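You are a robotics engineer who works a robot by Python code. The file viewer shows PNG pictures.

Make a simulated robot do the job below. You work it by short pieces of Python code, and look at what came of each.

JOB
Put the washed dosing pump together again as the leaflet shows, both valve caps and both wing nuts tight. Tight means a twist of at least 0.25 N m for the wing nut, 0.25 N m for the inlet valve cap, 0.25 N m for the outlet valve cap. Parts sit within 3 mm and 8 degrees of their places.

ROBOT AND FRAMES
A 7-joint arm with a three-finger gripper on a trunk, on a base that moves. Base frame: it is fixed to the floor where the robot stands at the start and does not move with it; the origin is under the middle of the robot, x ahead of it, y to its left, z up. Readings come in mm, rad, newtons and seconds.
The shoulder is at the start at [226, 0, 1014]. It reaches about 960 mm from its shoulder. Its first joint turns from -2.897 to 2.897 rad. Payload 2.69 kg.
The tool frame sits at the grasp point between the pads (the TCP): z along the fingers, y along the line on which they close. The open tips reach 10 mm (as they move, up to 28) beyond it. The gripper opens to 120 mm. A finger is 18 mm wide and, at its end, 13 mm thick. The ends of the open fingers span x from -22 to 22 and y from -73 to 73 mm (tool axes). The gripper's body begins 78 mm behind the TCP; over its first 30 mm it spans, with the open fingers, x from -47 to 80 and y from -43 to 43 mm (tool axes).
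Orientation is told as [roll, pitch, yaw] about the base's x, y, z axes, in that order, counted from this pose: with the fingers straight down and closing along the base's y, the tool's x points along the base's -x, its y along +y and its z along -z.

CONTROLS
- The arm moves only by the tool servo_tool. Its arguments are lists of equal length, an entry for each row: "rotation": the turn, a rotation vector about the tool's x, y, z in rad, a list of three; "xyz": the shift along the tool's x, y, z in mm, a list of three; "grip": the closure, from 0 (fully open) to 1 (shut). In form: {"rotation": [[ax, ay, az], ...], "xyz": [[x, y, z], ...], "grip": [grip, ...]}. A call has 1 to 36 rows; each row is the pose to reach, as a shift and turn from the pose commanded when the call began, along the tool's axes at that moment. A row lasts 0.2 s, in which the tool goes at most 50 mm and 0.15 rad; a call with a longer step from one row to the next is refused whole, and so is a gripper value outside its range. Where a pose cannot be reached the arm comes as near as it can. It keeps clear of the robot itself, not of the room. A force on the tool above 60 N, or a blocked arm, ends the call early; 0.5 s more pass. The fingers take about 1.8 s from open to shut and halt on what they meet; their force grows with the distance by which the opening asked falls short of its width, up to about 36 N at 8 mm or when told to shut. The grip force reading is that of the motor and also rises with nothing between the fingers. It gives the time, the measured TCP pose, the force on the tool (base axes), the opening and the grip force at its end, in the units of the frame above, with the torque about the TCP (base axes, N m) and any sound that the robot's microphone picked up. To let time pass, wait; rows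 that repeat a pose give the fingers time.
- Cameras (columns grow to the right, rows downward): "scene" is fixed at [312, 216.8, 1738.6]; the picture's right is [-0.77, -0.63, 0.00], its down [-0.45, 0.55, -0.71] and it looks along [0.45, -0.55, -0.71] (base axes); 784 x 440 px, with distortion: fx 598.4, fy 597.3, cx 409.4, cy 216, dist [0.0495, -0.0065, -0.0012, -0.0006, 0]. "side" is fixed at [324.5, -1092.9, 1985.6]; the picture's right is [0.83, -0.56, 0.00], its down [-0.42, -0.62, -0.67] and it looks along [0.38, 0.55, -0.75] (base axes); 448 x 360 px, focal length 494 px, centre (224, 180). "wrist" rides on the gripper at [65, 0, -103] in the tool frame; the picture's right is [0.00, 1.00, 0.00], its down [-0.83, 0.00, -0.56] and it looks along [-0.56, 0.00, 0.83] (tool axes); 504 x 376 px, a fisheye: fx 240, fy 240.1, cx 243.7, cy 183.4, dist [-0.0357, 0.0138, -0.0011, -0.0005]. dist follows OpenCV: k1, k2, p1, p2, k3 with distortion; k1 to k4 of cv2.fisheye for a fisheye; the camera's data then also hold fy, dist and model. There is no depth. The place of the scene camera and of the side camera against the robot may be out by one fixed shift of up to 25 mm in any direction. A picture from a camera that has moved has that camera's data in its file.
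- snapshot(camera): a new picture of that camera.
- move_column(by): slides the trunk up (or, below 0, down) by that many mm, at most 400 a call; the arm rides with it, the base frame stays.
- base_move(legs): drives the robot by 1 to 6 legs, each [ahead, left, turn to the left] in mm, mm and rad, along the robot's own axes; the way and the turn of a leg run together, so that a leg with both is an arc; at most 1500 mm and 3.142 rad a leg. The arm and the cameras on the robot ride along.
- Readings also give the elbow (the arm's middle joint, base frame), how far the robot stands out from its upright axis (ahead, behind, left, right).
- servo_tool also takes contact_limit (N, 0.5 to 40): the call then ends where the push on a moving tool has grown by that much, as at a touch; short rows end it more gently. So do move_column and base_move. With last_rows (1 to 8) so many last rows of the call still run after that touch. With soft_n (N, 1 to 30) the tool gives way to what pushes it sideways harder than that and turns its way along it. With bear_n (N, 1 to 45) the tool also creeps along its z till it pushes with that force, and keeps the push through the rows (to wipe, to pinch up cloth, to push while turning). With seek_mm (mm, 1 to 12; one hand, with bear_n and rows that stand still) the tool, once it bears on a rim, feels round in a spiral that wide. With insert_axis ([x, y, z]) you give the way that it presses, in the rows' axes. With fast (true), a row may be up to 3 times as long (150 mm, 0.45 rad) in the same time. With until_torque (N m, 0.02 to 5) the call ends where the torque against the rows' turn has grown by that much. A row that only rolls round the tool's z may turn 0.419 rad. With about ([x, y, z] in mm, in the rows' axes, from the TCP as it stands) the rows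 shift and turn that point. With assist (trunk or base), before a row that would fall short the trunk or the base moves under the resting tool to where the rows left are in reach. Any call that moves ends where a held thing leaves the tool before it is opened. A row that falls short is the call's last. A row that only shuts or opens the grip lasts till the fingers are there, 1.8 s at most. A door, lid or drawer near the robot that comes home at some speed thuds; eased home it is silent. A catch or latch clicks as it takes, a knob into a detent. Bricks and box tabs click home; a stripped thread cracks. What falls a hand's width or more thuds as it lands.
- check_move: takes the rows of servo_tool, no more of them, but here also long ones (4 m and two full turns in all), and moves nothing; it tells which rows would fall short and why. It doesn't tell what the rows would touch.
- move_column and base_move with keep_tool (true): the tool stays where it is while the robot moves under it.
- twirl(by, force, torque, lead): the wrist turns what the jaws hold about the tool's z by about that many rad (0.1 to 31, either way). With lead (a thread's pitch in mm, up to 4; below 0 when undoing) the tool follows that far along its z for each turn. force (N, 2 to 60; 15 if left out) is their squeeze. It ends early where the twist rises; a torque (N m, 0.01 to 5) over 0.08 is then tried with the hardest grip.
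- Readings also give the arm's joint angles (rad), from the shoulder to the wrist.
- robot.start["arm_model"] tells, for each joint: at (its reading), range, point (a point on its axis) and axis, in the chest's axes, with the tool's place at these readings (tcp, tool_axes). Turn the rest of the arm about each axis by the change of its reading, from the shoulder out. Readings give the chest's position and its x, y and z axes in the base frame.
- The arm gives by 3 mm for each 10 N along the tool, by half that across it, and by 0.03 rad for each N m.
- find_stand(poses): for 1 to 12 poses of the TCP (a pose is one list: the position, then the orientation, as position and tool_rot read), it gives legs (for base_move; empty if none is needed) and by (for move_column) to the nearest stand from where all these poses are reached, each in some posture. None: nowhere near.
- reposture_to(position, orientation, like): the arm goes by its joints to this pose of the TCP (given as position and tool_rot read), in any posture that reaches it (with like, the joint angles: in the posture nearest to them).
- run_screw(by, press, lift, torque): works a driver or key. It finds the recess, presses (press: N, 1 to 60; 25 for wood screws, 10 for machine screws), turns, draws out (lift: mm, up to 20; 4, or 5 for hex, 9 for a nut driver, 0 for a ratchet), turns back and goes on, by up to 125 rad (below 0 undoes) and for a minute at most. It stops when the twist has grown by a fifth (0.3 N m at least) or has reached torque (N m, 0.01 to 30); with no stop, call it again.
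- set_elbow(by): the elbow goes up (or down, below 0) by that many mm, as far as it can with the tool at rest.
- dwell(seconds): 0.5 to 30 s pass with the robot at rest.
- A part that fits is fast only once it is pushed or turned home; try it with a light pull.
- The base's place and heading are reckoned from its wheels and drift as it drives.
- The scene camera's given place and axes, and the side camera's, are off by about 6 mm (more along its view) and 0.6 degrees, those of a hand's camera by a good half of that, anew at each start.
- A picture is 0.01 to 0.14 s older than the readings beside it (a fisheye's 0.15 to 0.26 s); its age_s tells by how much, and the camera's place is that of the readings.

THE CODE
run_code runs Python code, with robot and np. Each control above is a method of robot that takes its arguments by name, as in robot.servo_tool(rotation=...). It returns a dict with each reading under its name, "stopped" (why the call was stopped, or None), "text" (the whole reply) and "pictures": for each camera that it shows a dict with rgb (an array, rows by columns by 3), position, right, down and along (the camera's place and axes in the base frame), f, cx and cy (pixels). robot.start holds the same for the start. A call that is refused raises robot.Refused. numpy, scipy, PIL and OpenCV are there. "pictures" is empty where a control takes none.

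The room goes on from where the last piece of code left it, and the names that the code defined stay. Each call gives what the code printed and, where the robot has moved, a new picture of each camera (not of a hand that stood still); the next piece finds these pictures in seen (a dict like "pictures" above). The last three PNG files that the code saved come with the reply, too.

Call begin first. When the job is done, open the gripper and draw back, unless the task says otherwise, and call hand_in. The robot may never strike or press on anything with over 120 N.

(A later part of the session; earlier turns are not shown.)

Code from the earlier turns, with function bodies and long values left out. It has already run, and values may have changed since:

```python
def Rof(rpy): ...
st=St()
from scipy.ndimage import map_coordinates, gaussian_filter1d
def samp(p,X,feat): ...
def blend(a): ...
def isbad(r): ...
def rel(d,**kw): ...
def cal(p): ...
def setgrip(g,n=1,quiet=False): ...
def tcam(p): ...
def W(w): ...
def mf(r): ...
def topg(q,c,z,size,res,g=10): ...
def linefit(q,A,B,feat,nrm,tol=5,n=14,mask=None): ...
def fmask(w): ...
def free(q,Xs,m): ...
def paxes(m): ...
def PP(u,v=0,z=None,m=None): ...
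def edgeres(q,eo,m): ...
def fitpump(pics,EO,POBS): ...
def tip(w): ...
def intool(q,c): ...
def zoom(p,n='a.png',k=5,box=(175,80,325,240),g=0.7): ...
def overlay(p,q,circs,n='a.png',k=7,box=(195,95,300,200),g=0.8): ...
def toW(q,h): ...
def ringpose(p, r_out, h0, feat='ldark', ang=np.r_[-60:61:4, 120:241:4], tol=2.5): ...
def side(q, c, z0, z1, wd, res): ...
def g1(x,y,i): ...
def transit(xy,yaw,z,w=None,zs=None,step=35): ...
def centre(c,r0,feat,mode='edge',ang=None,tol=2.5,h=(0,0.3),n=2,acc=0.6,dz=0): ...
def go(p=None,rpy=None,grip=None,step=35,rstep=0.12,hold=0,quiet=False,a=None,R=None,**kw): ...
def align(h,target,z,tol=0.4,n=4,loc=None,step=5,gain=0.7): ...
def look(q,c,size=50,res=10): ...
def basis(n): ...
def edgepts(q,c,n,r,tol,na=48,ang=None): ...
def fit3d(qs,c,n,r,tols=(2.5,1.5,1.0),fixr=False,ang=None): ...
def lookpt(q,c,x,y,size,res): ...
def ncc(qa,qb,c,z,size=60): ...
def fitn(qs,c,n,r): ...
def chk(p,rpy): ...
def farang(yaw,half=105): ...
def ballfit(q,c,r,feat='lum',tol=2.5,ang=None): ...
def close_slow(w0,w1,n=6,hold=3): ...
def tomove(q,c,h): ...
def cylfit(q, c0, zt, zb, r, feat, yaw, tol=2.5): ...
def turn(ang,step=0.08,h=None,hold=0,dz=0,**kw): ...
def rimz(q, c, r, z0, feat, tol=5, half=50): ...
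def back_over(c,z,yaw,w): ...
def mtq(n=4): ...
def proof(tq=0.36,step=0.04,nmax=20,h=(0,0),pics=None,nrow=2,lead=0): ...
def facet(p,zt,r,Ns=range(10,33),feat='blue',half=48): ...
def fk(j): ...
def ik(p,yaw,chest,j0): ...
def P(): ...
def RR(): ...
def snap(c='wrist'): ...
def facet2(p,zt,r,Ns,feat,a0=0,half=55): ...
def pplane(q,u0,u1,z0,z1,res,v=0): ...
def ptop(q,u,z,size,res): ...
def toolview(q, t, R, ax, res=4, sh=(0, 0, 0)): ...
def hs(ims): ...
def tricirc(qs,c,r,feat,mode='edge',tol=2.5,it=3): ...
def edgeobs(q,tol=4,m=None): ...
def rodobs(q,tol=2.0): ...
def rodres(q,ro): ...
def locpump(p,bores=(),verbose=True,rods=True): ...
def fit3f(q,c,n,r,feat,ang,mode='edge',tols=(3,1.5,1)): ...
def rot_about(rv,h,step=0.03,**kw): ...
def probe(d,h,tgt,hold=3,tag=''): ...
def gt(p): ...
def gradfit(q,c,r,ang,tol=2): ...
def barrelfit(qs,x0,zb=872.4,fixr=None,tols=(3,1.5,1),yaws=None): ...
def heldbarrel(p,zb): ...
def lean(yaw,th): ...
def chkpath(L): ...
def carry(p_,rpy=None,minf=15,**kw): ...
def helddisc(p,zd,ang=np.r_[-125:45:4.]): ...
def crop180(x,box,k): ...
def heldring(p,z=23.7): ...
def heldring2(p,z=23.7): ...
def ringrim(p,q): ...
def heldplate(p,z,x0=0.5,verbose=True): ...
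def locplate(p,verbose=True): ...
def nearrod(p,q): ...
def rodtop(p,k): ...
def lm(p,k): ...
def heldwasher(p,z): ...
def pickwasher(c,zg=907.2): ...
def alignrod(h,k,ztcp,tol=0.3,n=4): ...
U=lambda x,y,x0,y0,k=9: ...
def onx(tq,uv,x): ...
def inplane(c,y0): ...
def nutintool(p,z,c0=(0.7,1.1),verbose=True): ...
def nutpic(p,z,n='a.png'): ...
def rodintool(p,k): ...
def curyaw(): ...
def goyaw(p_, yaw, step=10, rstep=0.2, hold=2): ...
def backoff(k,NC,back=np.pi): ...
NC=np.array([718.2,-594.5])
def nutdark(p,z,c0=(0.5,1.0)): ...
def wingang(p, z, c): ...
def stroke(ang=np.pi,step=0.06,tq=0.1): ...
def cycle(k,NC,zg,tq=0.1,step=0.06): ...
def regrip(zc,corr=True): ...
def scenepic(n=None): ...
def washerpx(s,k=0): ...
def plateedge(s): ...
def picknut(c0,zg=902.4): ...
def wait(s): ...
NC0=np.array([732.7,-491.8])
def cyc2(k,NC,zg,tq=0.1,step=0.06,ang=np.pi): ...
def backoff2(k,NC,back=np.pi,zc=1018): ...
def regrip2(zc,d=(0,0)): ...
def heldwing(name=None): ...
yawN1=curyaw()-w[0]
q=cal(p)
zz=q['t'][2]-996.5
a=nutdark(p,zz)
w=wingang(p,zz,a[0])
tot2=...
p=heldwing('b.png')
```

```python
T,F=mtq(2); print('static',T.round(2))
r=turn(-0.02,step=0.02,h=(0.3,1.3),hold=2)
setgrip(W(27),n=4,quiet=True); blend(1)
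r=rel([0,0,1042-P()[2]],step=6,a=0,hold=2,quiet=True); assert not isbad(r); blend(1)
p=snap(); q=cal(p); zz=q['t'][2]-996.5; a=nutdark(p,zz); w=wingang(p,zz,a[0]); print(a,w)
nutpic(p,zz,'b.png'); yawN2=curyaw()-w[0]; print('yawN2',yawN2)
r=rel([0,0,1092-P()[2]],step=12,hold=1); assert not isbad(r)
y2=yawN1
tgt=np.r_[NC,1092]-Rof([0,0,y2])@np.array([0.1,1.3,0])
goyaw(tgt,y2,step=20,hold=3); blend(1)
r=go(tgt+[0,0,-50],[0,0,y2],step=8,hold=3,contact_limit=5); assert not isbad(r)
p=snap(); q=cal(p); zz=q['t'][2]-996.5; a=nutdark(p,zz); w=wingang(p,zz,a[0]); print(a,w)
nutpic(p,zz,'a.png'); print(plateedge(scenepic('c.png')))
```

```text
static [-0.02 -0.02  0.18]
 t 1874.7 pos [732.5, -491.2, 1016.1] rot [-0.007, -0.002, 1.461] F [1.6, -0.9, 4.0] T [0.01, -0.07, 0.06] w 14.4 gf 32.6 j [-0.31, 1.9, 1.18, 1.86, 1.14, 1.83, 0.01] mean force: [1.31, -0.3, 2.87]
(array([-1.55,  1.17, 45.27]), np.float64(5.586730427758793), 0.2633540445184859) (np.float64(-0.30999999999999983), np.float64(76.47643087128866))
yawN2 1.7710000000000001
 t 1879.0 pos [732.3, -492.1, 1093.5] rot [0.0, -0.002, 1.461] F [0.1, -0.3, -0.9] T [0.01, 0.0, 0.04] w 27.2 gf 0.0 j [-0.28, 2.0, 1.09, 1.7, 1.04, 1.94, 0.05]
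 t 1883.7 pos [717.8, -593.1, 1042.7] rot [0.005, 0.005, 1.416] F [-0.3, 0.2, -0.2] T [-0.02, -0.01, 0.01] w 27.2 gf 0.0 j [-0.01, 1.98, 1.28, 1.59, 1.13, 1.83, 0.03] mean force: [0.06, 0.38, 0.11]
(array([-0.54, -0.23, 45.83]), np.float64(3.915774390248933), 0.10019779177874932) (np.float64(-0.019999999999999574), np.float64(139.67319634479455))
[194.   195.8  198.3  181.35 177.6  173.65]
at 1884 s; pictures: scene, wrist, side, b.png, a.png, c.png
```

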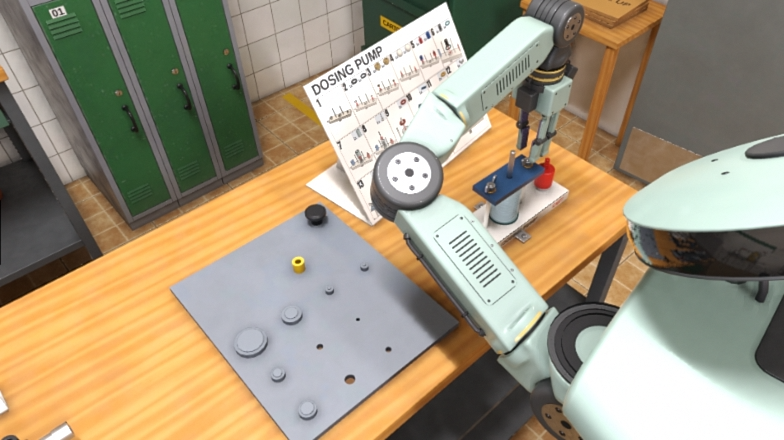

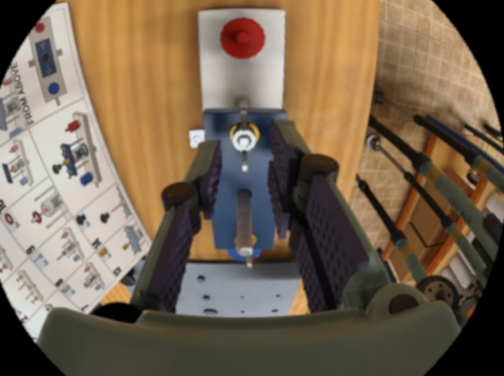

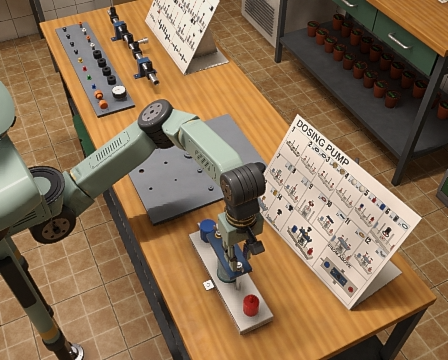

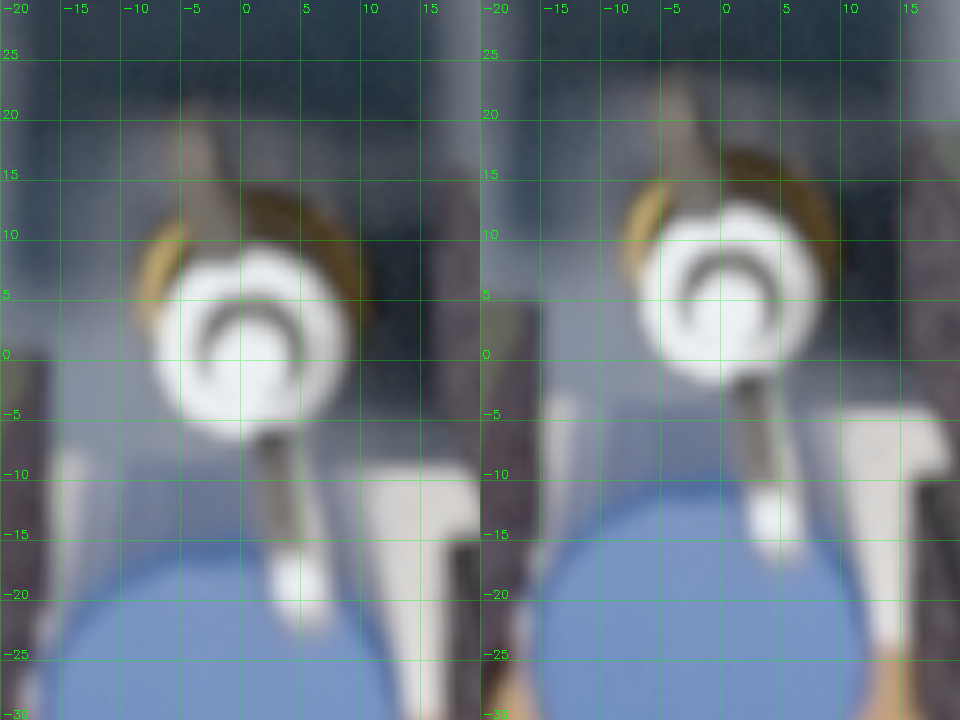

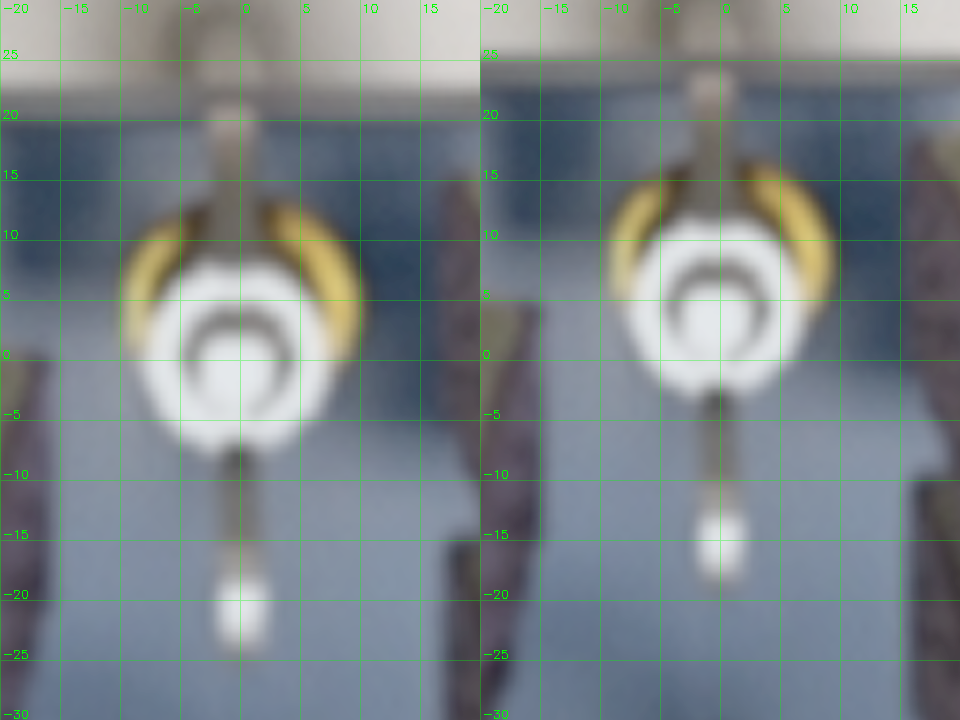

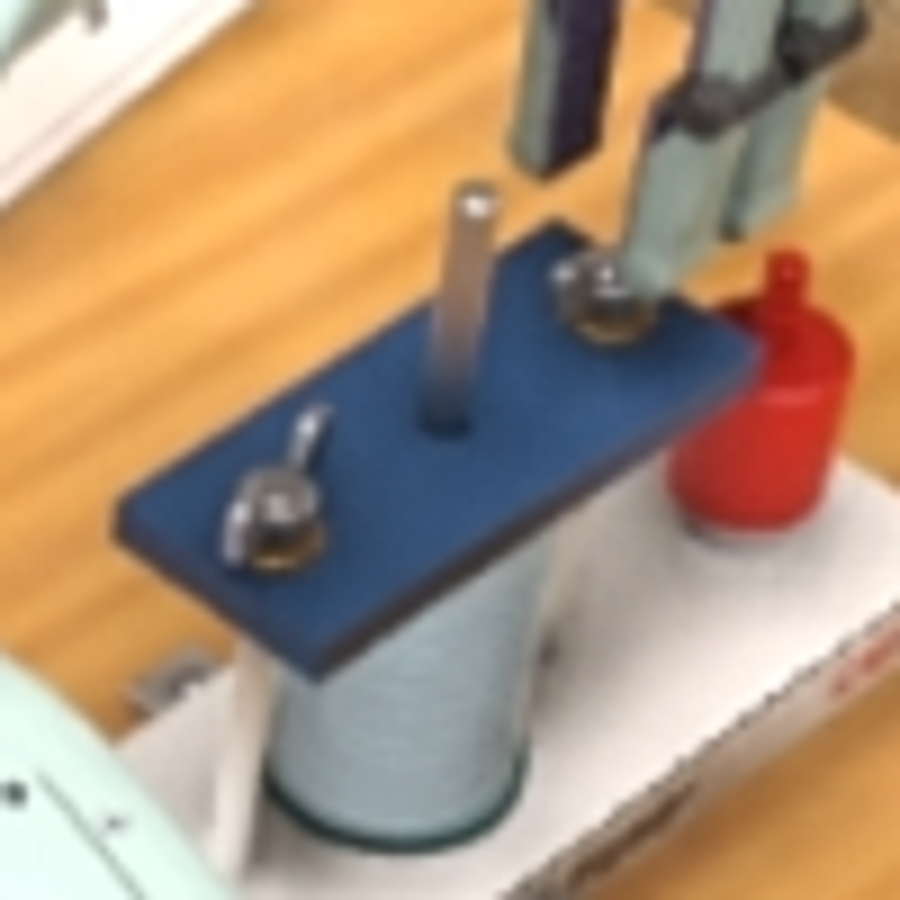

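```python
r=go(st.cp,[0,0,curyaw()-0.15],a=0,hold=2,quiet=True)
regrip2(1016.9,(-0.3,-1.3))
yy=curyaw()
for i in range(14):
    y0=curyaw(); r=turn(0.03 if i<3 and abs(st.last['wrist_torque'][2])<0.2 else 0.012,step=0.01,h=(0.3,1.3),hold=2)
    print('  dyaw',round(yy-curyaw(),3),'Tz',r['wrist_torque'][2],r['stopped'],r.get('sound'))
    if isbad(r) or r['wrist_torque'][2]>0.42: break
T,F=mtq(4); print('static',T.round(2))
p=heldwing('b.png')
```

```text
t 1888.6 pos [717.2, -593.4, 1015.6] rot [0.002, 0.005, 1.267] F [0.9, -0.3, 0.8] T [-0.04, -0.03, -0.08] w 14.4 gf 31.3 j [-0.02, 1.93, 1.29, 1.64, 1.18, 1.8, 0.16] mean force: [0.59, -0.27, 0.2]
 t 1889.7 pos [717.2, -593.6, 1015.6] rot [0.002, 0.006, 1.24] F [-0.8, -0.9, 0.4] T [-0.03, 0.02, 0.04] w 14.4 gf 31.0 j [-0.02, 1.93, 1.28, 1.64, 1.18, 1.81, 0.18] mean force: [0.66, -0.76, 0.28]
  dyaw 0.027 Tz 0.04 None None
 t 1890.8 pos [717.1, -593.7, 1015.6] rot [-0.001, 0.005, 1.214] F [-0.6, -0.6, 0.2] T [-0.08, 0.08, 0.14] w 14.3 gf 30.3 j [-0.02, 1.93, 1.28, 1.64, 1.18, 1.81, 0.21] mean force: [-0.76, -0.76, -0.11]
  dyaw 0.053 Tz 0.14 None None
 t 1891.9 pos [716.9, -593.8, 1015.6] rot [-0.001, 0.002, 1.19] F [-0.7, -1.3, 0.4] T [-0.01, -0.01, 0.36] w 14.5 gf 30.8 j [-0.02, 1.93, 1.28, 1.64, 1.18, 1.81, 0.23] mean force: [-1.16, -0.8, -0.08]
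  dyaw 0.077 Tz 0.36 None None
 t 1892.8 pos [716.9, -593.8, 1015.6] rot [-0.005, 0.004, 1.182] F [-1.1, 0.9, 0.7] T [-0.01, 0.0, 0.41] w 14.5 gf 30.6 j [-0.02, 1.93, 1.28, 1.64, 1.18, 1.81, 0.24] mean force: [-1.04, -0.47, 0.51]
  dyaw 0.085 Tz 0.41 None None
 t 1893.7 pos [716.7, -593.8, 1015.6] rot [-0.007, 0.003, 1.169] F [-1.1, -0.2, 0.5] T [0.0, -0.03, 0.48] w 14.8 gf 31.5 j [-0.02, 1.92, 1.28, 1.64, 1.19, 1.81, 0.25] mean force: [-1.25, -0.81, 0.33]
  dyaw 0.098 Tz 0.48 None None
static [-0.02 -0.07  0.5 ]
at 1896 s; pictures: scene, wrist, side, b.png
```

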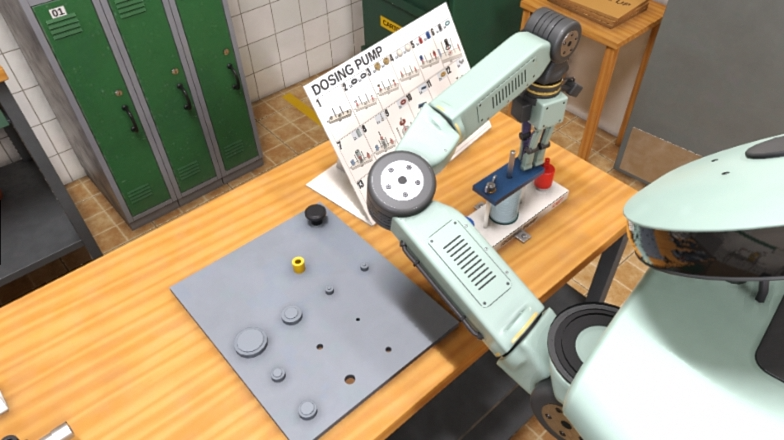

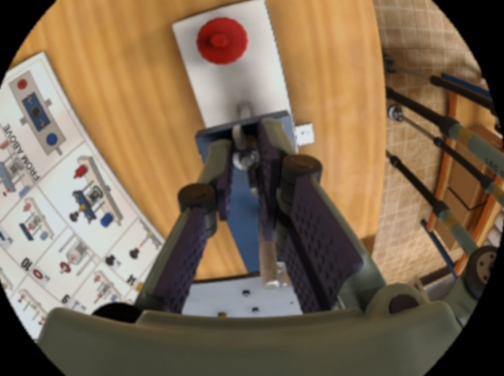

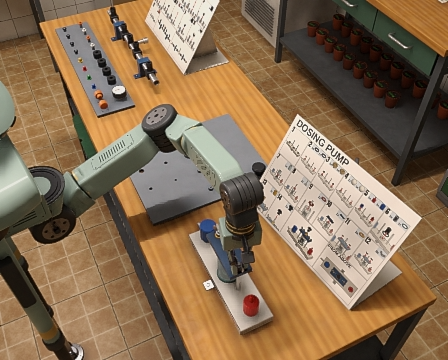

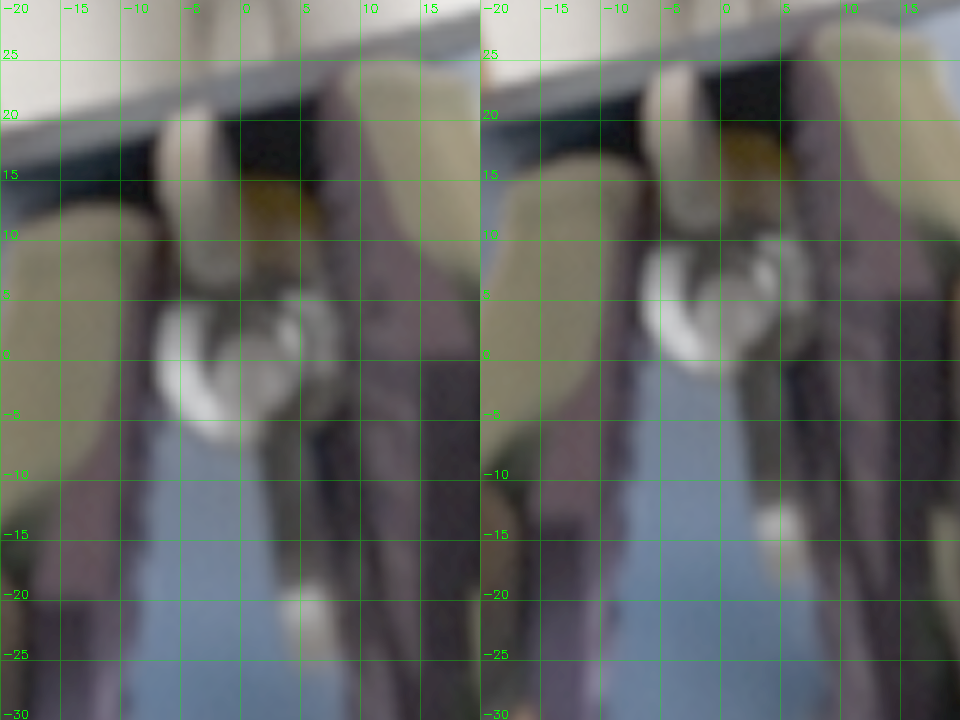

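```python
yy=curyaw()
for i in range(9):
    r=turn(-0.1,step=0.012,h=(0.3,1.3))
    print('  dyaw',round(yy-curyaw(),3),'Tz',r['wrist_torque'][2],r['stopped'],r.get('sound'))
    if isbad(r) or r['wrist_torque'][2]<-0.7: break
p=heldwing('b.png')
```

```text
t 1897.7 pos [717.2, -593.6, 1015.6] rot [0.003, 0.006, 1.245] F [-0.1, -0.5, -0.3] T [-0.06, 0.01, -0.22] w 14.8 gf 31.1 j [-0.02, 1.93, 1.28, 1.64, 1.18, 1.8, 0.18]
  dyaw -0.076 Tz -0.22 None None
 t 1899.6 pos [717.2, -593.5, 1015.6] rot [0.003, 0.007, 1.346] F [-0.7, -0.7, 0.3] T [0.01, 0.02, -0.21] w 14.8 gf 30.5 j [-0.02, 1.94, 1.29, 1.64, 1.17, 1.8, 0.08]
  dyaw -0.177 Tz -0.21 None None
 t 1902.0 pos [717.2, -593.2, 1015.6] rot [0.002, 0.008, 1.45] F [-1.2, 0.5, 0.7] T [0.01, 0.02, -0.09] w 14.8 gf 31.3 j [-0.03, 1.95, 1.3, 1.64, 1.16, 1.79, -0.02]
  dyaw -0.281 Tz -0.09 None None
 t 1904.1 pos [717.1, -593.4, 1015.7] rot [0.003, 0.007, 1.552] F [1.3, -3.3, -0.2] T [-0.08, 0.0, -0.07] w 14.8 gf 31.4 j [-0.03, 1.96, 1.31, 1.64, 1.15, 1.78, -0.12]
  dyaw -0.383 Tz -0.07 None None
 t 1906.1 pos [717.1, -593.6, 1015.8] rot [0.003, 0.006, 1.653] F [0.9, -3.9, 0.1] T [-0.08, -0.05, -0.11] w 14.8 gf 31.7 j [-0.04, 1.97, 1.32, 1.64, 1.14, 1.77, -0.21]
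  dyaw -0.484 Tz -0.11 None None
 t 1908.1 pos [717.0, -593.4, 1016.0] rot [0.003, 0.011, 1.749] F [1.1, -3.6, -0.6] T [-0.09, 0.0, -0.16] w 14.8 gf 31.4 j [-0.04, 1.99, 1.33, 1.65, 1.13, 1.75, -0.3]
  dyaw -0.58 Tz -0.16 None None
 t 1910.0 pos [716.8, -593.4, 1016.0] rot [0.004, 0.009, 1.845] F [-0.7, -4.8, -0.5] T [-0.1, -0.06, -0.12] w 14.9 gf 31.6 j [-0.04, 2.0, 1.34, 1.65, 1.12, 1.74, -0.39]
  dyaw -0.676 Tz -0.12 None None
 t 1912.0 pos [716.9, -593.6, 1016.1] rot [0.006, 0.007, 1.943] F [-1.6, -5.3, -1.6] T [-0.06, -0.1, -0.12] w 14.4 gf 30.5 j [-0.04, 2.01, 1.35, 1.64, 1.1, 1.73, -0.49]
  dyaw -0.774 Tz -0.12 None None
 t 1914.0 pos [716.9, -593.6, 1016.2] rot [0.004, 0.005, 2.047] F [-0.4, -3.9, 0.3] T [-0.13, -0.09, -0.17] w 14.4 gf 31.0 j [-0.05, 2.03, 1.36, 1.64, 1.09, 1.72, -0.58]
  dyaw -0.878 Tz -0.17 None None
at 1914 s; pictures: scene, wrist, side, b.png
```

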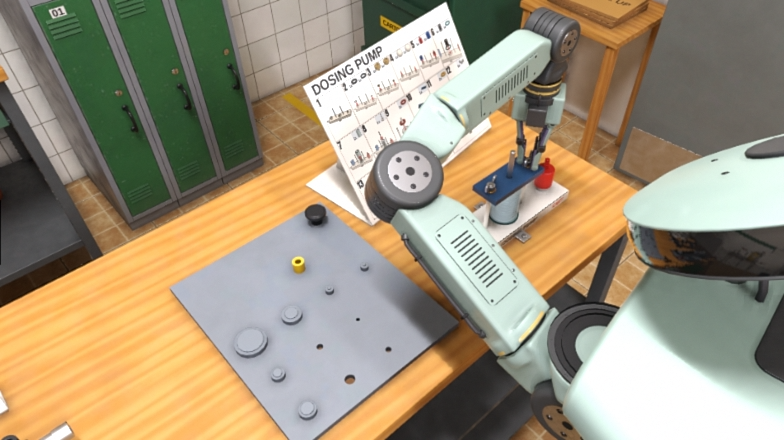

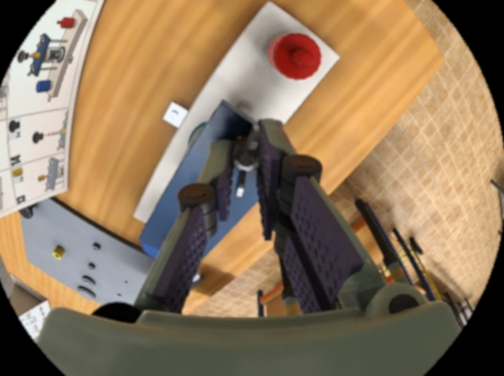

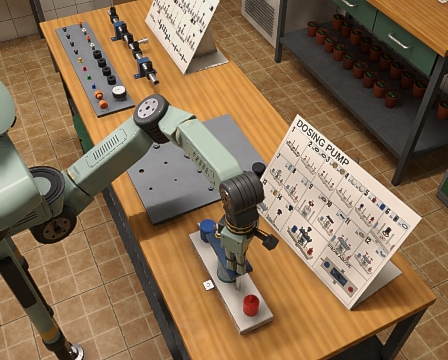

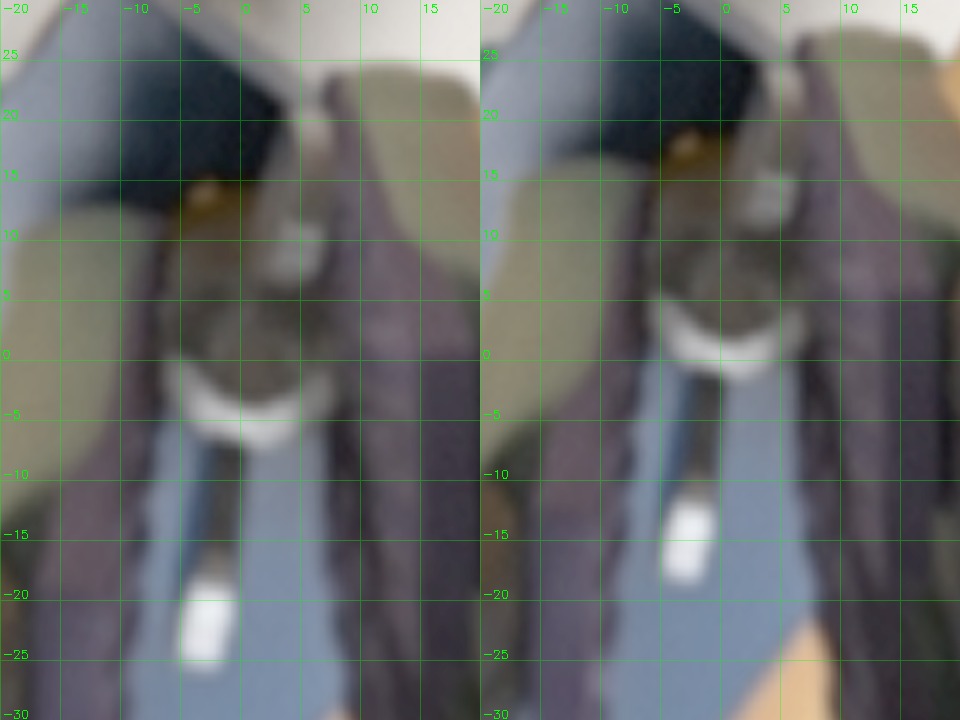

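```python
def wrel():
    p=snap(); q=cal(p); zz=q['t'][2]-996.5; tq=tcam(p)
    # bright tip of the near wing, in the tool frame
    ys=np.arange(-9,11,0.25); best=[]
    for x in (-13.,-14.,-15.,-16.):
        X=np.c_[np.full_like(ys,x),ys,np.full_like(ys,zz-9.7)]; best.append(samp(tq,X,'lum'))
    s=gaussian_filter1d(np.mean(best,0),3); return ys[np.argmax(s)],s.max()
log=[]
for i in range(16):
    r=turn(0.08,step=0.01,h=(0.3,1.3),until_torque=0.4 if i<3 else 0.3)
    print('  yaw',round(curyaw(),3),'Tz',r['wrist_torque'][2],np.round(wrel(),1),r['stopped'],r.get('sound'))
    if isbad(r) or r['wrist_torque'][2]>0.45: break
p=heldwing('b.png')
```

```text
t 1916.2 pos [717.1, -593.7, 1016.2] rot [0.005, 0.01, 1.982] F [-1.4, -4.9, -0.2] T [-0.09, -0.07, 0.18] w 14.4 gf 30.5 j [-0.05, 2.02, 1.35, 1.65, 1.1, 1.72, -0.52]
  yaw 1.982 Tz 0.18 [ -1.5 187. ] None None
 t 1918.0 pos [717.2, -593.8, 1016.2] rot [0.005, 0.012, 1.902] F [-1.7, -4.4, -2.1] T [-0.1, 0.02, 0.23] w 14.4 gf 30.5 j [-0.05, 2.01, 1.34, 1.65, 1.11, 1.73, -0.45]
  yaw 1.902 Tz 0.23 [ -1.  175.9] None None
 t 1919.9 pos [718.6, -595.1, 1017.2] rot [0.001, 0.009, 1.822] F [0.1, -6.6, -2.6] T [-0.2, 0.04, 0.13] w 14.4 gf 31.1 j [-0.04, 2.0, 1.34, 1.64, 1.12, 1.74, -0.37]
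  yaw 1.822 Tz 0.13 [ -0.5 155.5] None None
 t 1921.6 pos [718.5, -594.9, 1016.7] rot [0.004, 0.012, 1.745] F [-0.4, -4.5, 1.1] T [-0.04, 0.01, 0.04] w 14.4 gf 31.0 j [-0.04, 1.99, 1.33, 1.65, 1.13, 1.75, -0.3]
  yaw 1.745 Tz 0.04 [  0.8 180.6] None None
 t 1923.5 pos [718.5, -594.8, 1016.7] rot [0.001, 0.008, 1.662] F [-0.3, -4.6, 0.1] T [-0.09, 0.02, 0.1] w 14.4 gf 31.3 j [-0.04, 1.98, 1.32, 1.64, 1.13, 1.76, -0.22]
  yaw 1.662 Tz 0.1 [  1.8 185.2] None None
 t 1925.3 pos [718.5, -594.7, 1016.8] rot [0.005, 0.009, 1.583] F [-1.5, -4.9, 0.2] T [-0.08, 0.01, 0.15] w 14.4 gf 31.4 j [-0.04, 1.97, 1.31, 1.64, 1.14, 1.77, -0.14]
  yaw 1.583 Tz 0.15 [  2.8 178.7] None None
 t 1927.3 pos [718.5, -594.7, 1016.8] rot [0.003, 0.007, 1.497] F [-2.5, -1.5, -2.3] T [-0.02, 0.05, 0.04] w 14.4 gf 30.6 j [-0.03, 1.96, 1.31, 1.64, 1.15, 1.78, -0.06]
  yaw 1.497 Tz 0.04 [  4.  155.8] None None
 t 1929.7 pos [718.4, -594.8, 1016.8] rot [0.0, 0.011, 1.423] F [1.0, -2.9, 0.1] T [-0.13, -0.06, 0.12] w 14.4 gf 30.4 j [-0.03, 1.95, 1.3, 1.64, 1.16, 1.78, 0.0]
  yaw 1.423 Tz 0.12 [  4.8 135.4] None None
 t 1931.6 pos [718.4, -594.9, 1016.8] rot [0.001, 0.007, 1.348] F [-3.0, -3.2, -1.6] T [-0.17, -0.07, 0.22] w 14.4 gf 30.8 j [-0.03, 1.94, 1.29, 1.64, 1.17, 1.8, 0.08]
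  yaw 1.348 Tz 0.22 [  4.8 108.5] None None
 t 1933.3 pos [718.3, -594.9, 1016.8] rot [-0.004, 0.007, 1.267] F [0.9, -2.2, -1.1] T [-0.22, -0.16, 0.23] w 14.4 gf 30.8 j [-0.02, 1.94, 1.28, 1.64, 1.18, 1.8, 0.15]
  yaw 1.267 Tz 0.23 [  4.8 105.8] None None
 t 1935.0 pos [718.4, -595.0, 1016.7] rot [0.0, 0.01, 1.188] F [-2.6, -2.5, -1.3] T [0.01, -0.02, 0.25] w 14.4 gf 31.2 j [-0.02, 1.93, 1.28, 1.64, 1.18, 1.81, 0.23]
  yaw 1.188 Tz 0.25 [  4.8 101.5] None None
 t 1936.5 pos [718.2, -595.0, 1016.8] rot [-0.003, 0.01, 1.17] F [-0.7, -0.4, 0.8] T [-0.05, 0.0, 0.21] w 14.7 gf 31.3 j [-0.02, 1.93, 1.28, 1.64, 1.18, 1.81, 0.25] stopped in row 4: the torque grew by the amount asked; the commanded pose is now the measured one
  yaw 1.17 Tz 0.21 [  4.8 105.3] stopped in row 4: the torque grew by the amount asked; the commanded pose is now the measured one None
at 1936 s; pictures: scene, wrist, side, b.png
```

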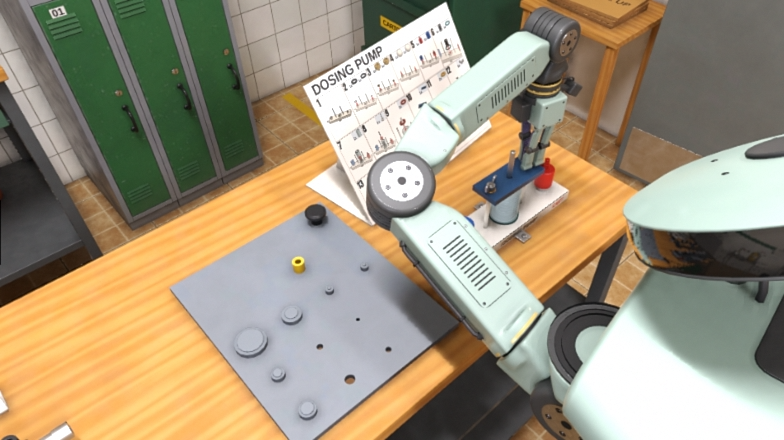

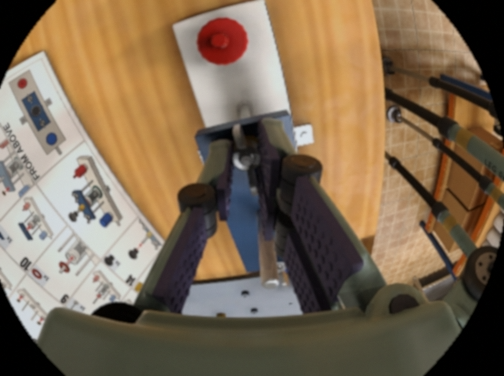

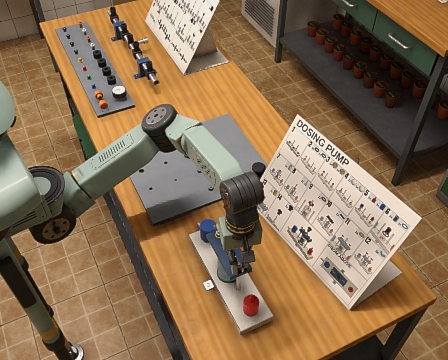

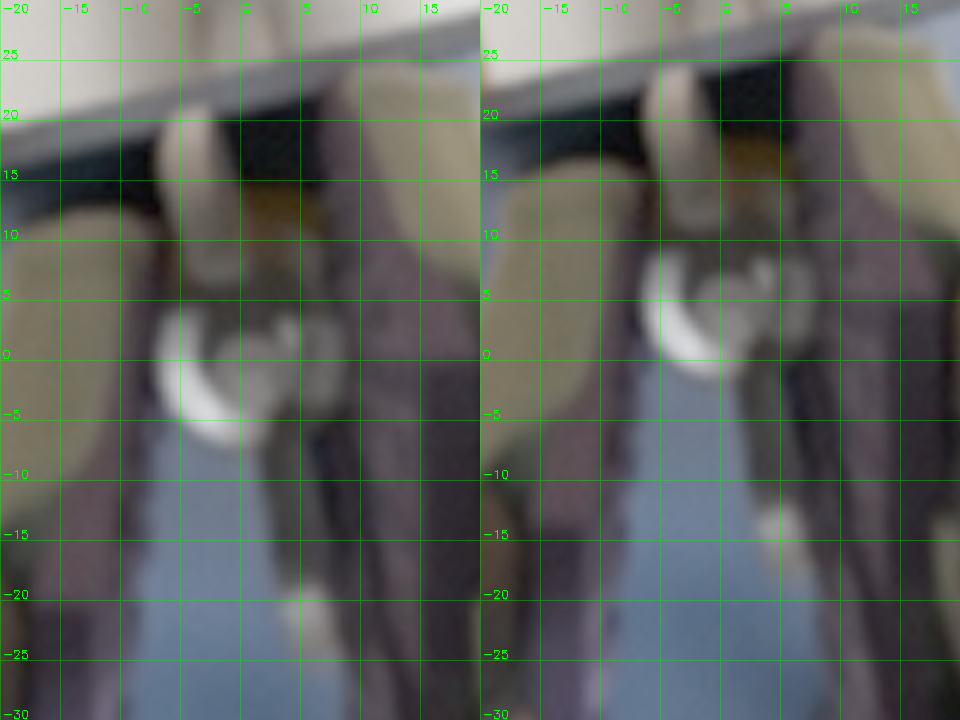

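```python
for i in range(12):
    r=turn(0.008,step=0.008,h=(0.3,1.3),hold=3)
    print('  yaw',round(curyaw(),3),'Tz',r['wrist_torque'][2],np.round(wrel(),1),r['stopped'],r.get('sound'))
    if isbad(r) or r['wrist_torque'][2]>0.62 or r.get('sound'): break
T,F=mtq(4); print('static',T.round(2),F.round(1))
p=heldwing('b.png')
```

```text
t 1938.1 pos [718.2, -595.0, 1016.8] rot [-0.003, 0.01, 1.168] F [0.2, 0.0, 3.4] T [0.06, -0.03, 0.46] w 14.7 gf 31.3 j [-0.02, 1.92, 1.28, 1.64, 1.18, 1.81, 0.25] mean force: [-0.37, 0.55, 0.14]
  yaw 1.168 Tz 0.46 [ 4.8 98.2] None None
 t 1939.0 pos [718.2, -595.0, 1016.8] rot [-0.003, 0.01, 1.168] F [-0.1, 0.5, 2.2] T [0.06, 0.0, 0.47] w 14.7 gf 31.2 j [-0.02, 1.92, 1.28, 1.64, 1.18, 1.81, 0.25] mean force: [0.11, -0.16, 2.58]
  yaw 1.168 Tz 0.47 [  4.8 100.1] None None
 t 1939.9 pos [718.1, -595.0, 1016.8] rot [-0.005, 0.01, 1.159] F [-2.2, -1.6, 2.5] T [-0.02, -0.08, 0.6] w 14.7 gf 32.2 j [-0.02, 1.92, 1.27, 1.64, 1.18, 1.81, 0.26] mean force: [-2.29, -1.68, 2.5]
  yaw 1.159 Tz 0.6 [ 4.8 95. ] None None
 t 1940.8 pos [718.0, -595.0, 1016.8] rot [-0.007, 0.007, 1.152] F [-1.0, -1.1, 2.6] T [-0.01, -0.06, 0.56] w 14.7 gf 31.9 j [-0.02, 1.92, 1.27, 1.65, 1.19, 1.81, 0.26] mean force: [-0.66, -0.85, 2.49]
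  yaw 1.152 Tz 0.56 [ 4.8 88.2] None None
 t 1941.7 pos [718.0, -595.0, 1016.8] rot [-0.007, 0.007, 1.152] F [-0.7, -0.2, 2.7] T [0.02, -0.04, 0.58] w 14.7 gf 32.6 j [-0.02, 1.92, 1.27, 1.65, 1.19, 1.81, 0.26] mean force: [-0.51, -0.51, 2.33]
  yaw 1.152 Tz 0.58 [ 4.8 95.2] None None
 t 1942.6 pos [717.8, -594.9, 1018.1] rot [-0.005, 0.004, 1.139] F [-0.6, 0.1, 0.2] T [-0.04, -0.07, 0.67] w 15.0 gf 32.2 j [-0.02, 1.92, 1.27, 1.64, 1.19, 1.82, 0.28] mean force: [-1.17, -0.06, -0.26]
  yaw 1.139 Tz 0.67 [ 4.8 97.8] None None
static [-0.01 -0.07  0.63] [-1.2  0.1 -0.1]
at 1945 s; pictures: scene, wrist, side, b.png
```

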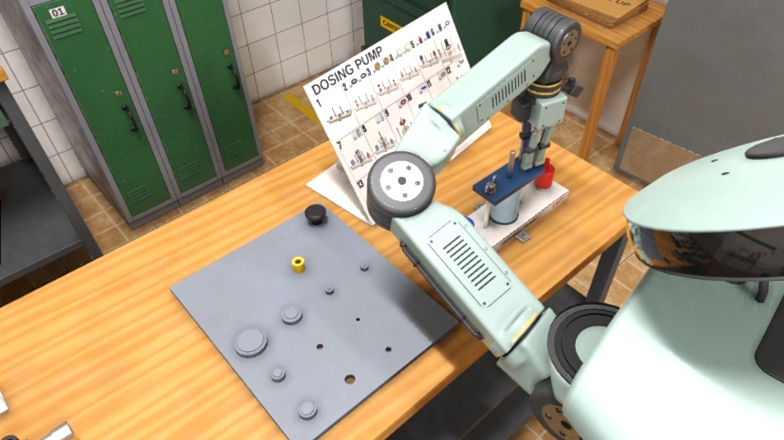

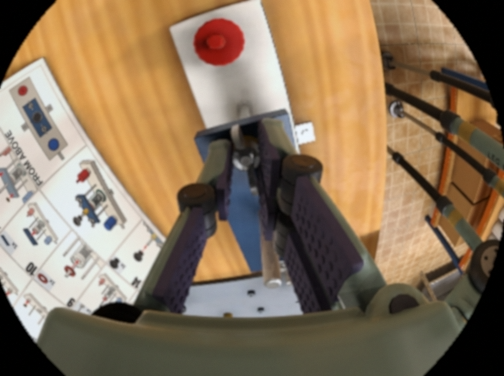

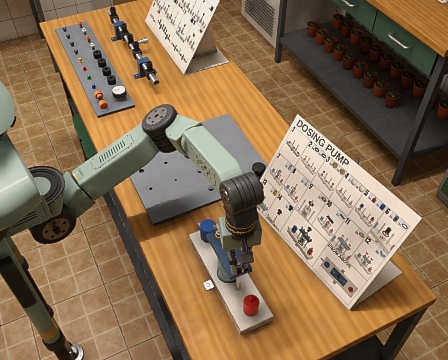

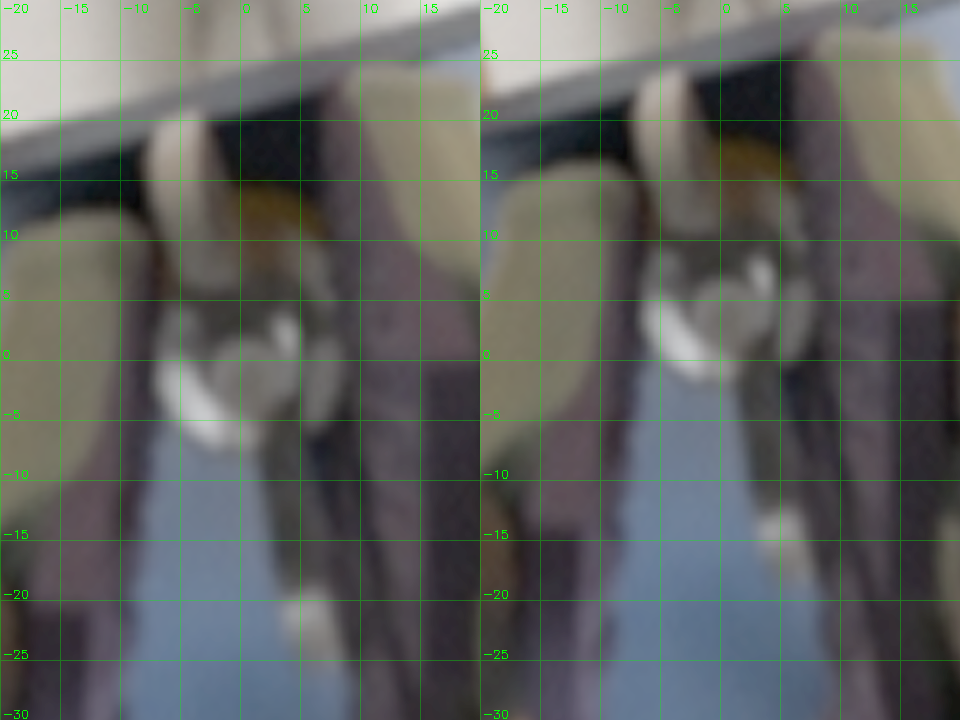

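```python
r=turn(-0.04,step=0.01,h=(0.3,1.3),hold=2)
import linecache
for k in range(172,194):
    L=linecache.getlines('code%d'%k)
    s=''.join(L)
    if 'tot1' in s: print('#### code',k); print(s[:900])
```

```text
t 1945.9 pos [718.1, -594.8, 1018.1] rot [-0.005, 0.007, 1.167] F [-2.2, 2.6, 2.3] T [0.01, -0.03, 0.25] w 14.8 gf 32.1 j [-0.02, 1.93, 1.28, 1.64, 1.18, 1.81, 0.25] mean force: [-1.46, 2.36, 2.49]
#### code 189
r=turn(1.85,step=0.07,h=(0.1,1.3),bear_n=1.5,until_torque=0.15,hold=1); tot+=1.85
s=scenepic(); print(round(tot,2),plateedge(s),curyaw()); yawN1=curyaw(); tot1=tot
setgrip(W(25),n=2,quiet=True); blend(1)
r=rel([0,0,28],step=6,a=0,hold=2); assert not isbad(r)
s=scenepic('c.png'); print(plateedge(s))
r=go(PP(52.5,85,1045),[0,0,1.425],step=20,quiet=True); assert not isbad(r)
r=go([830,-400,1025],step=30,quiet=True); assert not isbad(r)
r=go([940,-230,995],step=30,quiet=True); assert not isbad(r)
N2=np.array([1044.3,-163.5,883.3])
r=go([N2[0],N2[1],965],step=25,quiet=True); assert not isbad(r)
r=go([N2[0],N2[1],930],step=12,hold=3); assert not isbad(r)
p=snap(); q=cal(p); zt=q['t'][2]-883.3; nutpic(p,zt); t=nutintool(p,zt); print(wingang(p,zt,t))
at 1946 s; pictures: scene, wrist, side
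```

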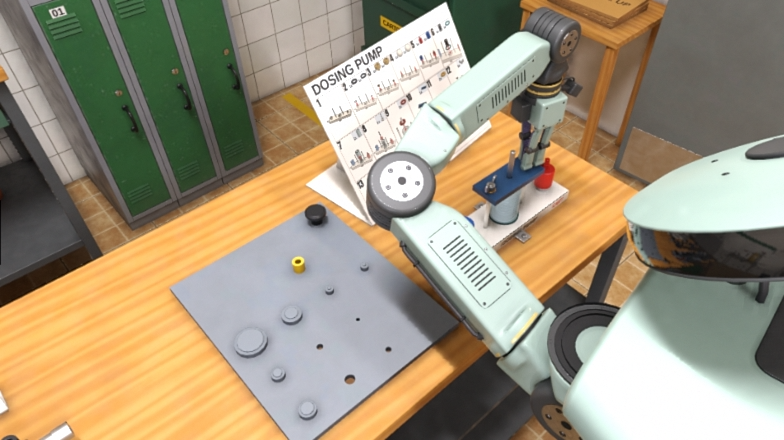

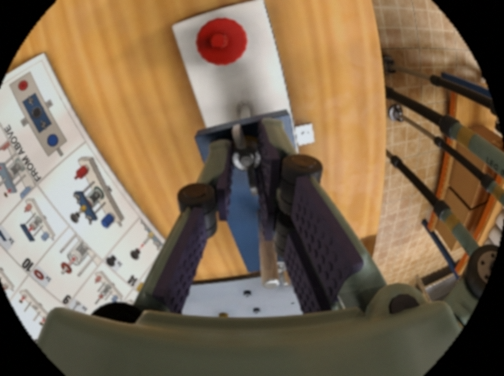

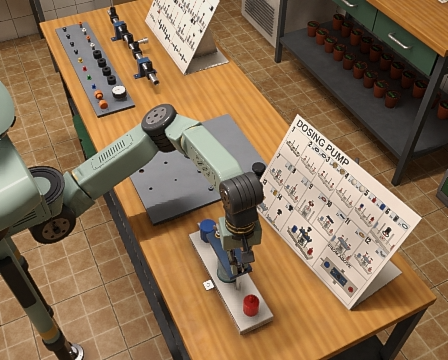

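```python
setgrip(W(27),n=4,quiet=True); blend(1)
r=rel([0,0,1042-P()[2]],step=6,a=0,hold=2,quiet=True); assert not isbad(r); blend(1)
p=snap(); q=cal(p); zz=q['t'][2]-996.5; a=nutdark(p,zz); w=wingang(p,zz,a[0]); print(a,w)
nutpic(p,zz,'b.png'); yawN1=curyaw()-w[0]; print('yawN1',yawN1)
r=rel([0,0,1092-P()[2]],step=12,hold=1); assert not isbad(r)
y2=1.70
tgt=np.r_[NC0,1092]-Rof([0,0,y2])@np.array([0.1,1.3,0])
goyaw(tgt,y2,step=20,hold=3); blend(1)
r=go(tgt+[0,0,-50],[0,0,y2],step=8,hold=3,contact_limit=5); assert not isbad(r)
p=snap(); q=cal(p); zz=q['t'][2]-996.5; a=nutdark(p,zz); w=wingang(p,zz,a[0]); print(a,w)
nutpic(p,zz,'a.png'); print(plateedge(scenepic('c.png')))
```

```text
(array([-0.69,  0.54, 44.77]), np.float64(3.869239481605798), 0.08427169569731108) (np.float64(-0.2699999999999998), np.float64(173.8733768277367))
yawN1 1.4269999999999996
 t 1950.0 pos [718.7, -593.9, 1091.0] rot [-0.005, 0.007, 1.157] F [0.0, 0.2, 0.4] T [-0.02, 0.0, 0.0] w 27.6 gf 0.1 j [0.02, 2.03, 1.21, 1.48, 1.12, 1.92, 0.31]
 t 1954.6 pos [733.0, -491.0, 1041.5] rot [-0.003, -0.005, 1.701] F [-0.1, -1.2, -0.6] T [0.0, -0.03, 0.02] w 27.6 gf 0.2 j [-0.34, 2.0, 1.19, 1.81, 1.05, 1.81, -0.18] mean force: [-0.07, 0.06, -0.08]
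(array([ 0.82,  2.2 , 44.9 ]), np.float64(3.978809667392839), 0.09778315024221329) (np.float64(4.440892098500626e-16), np.float64(56.06652629737541))
[193.95 195.7  198.3  182.2  179.8  173.65]
at 1955 s; pictures: scene, wrist, side, b.png, a.png, c.png
```

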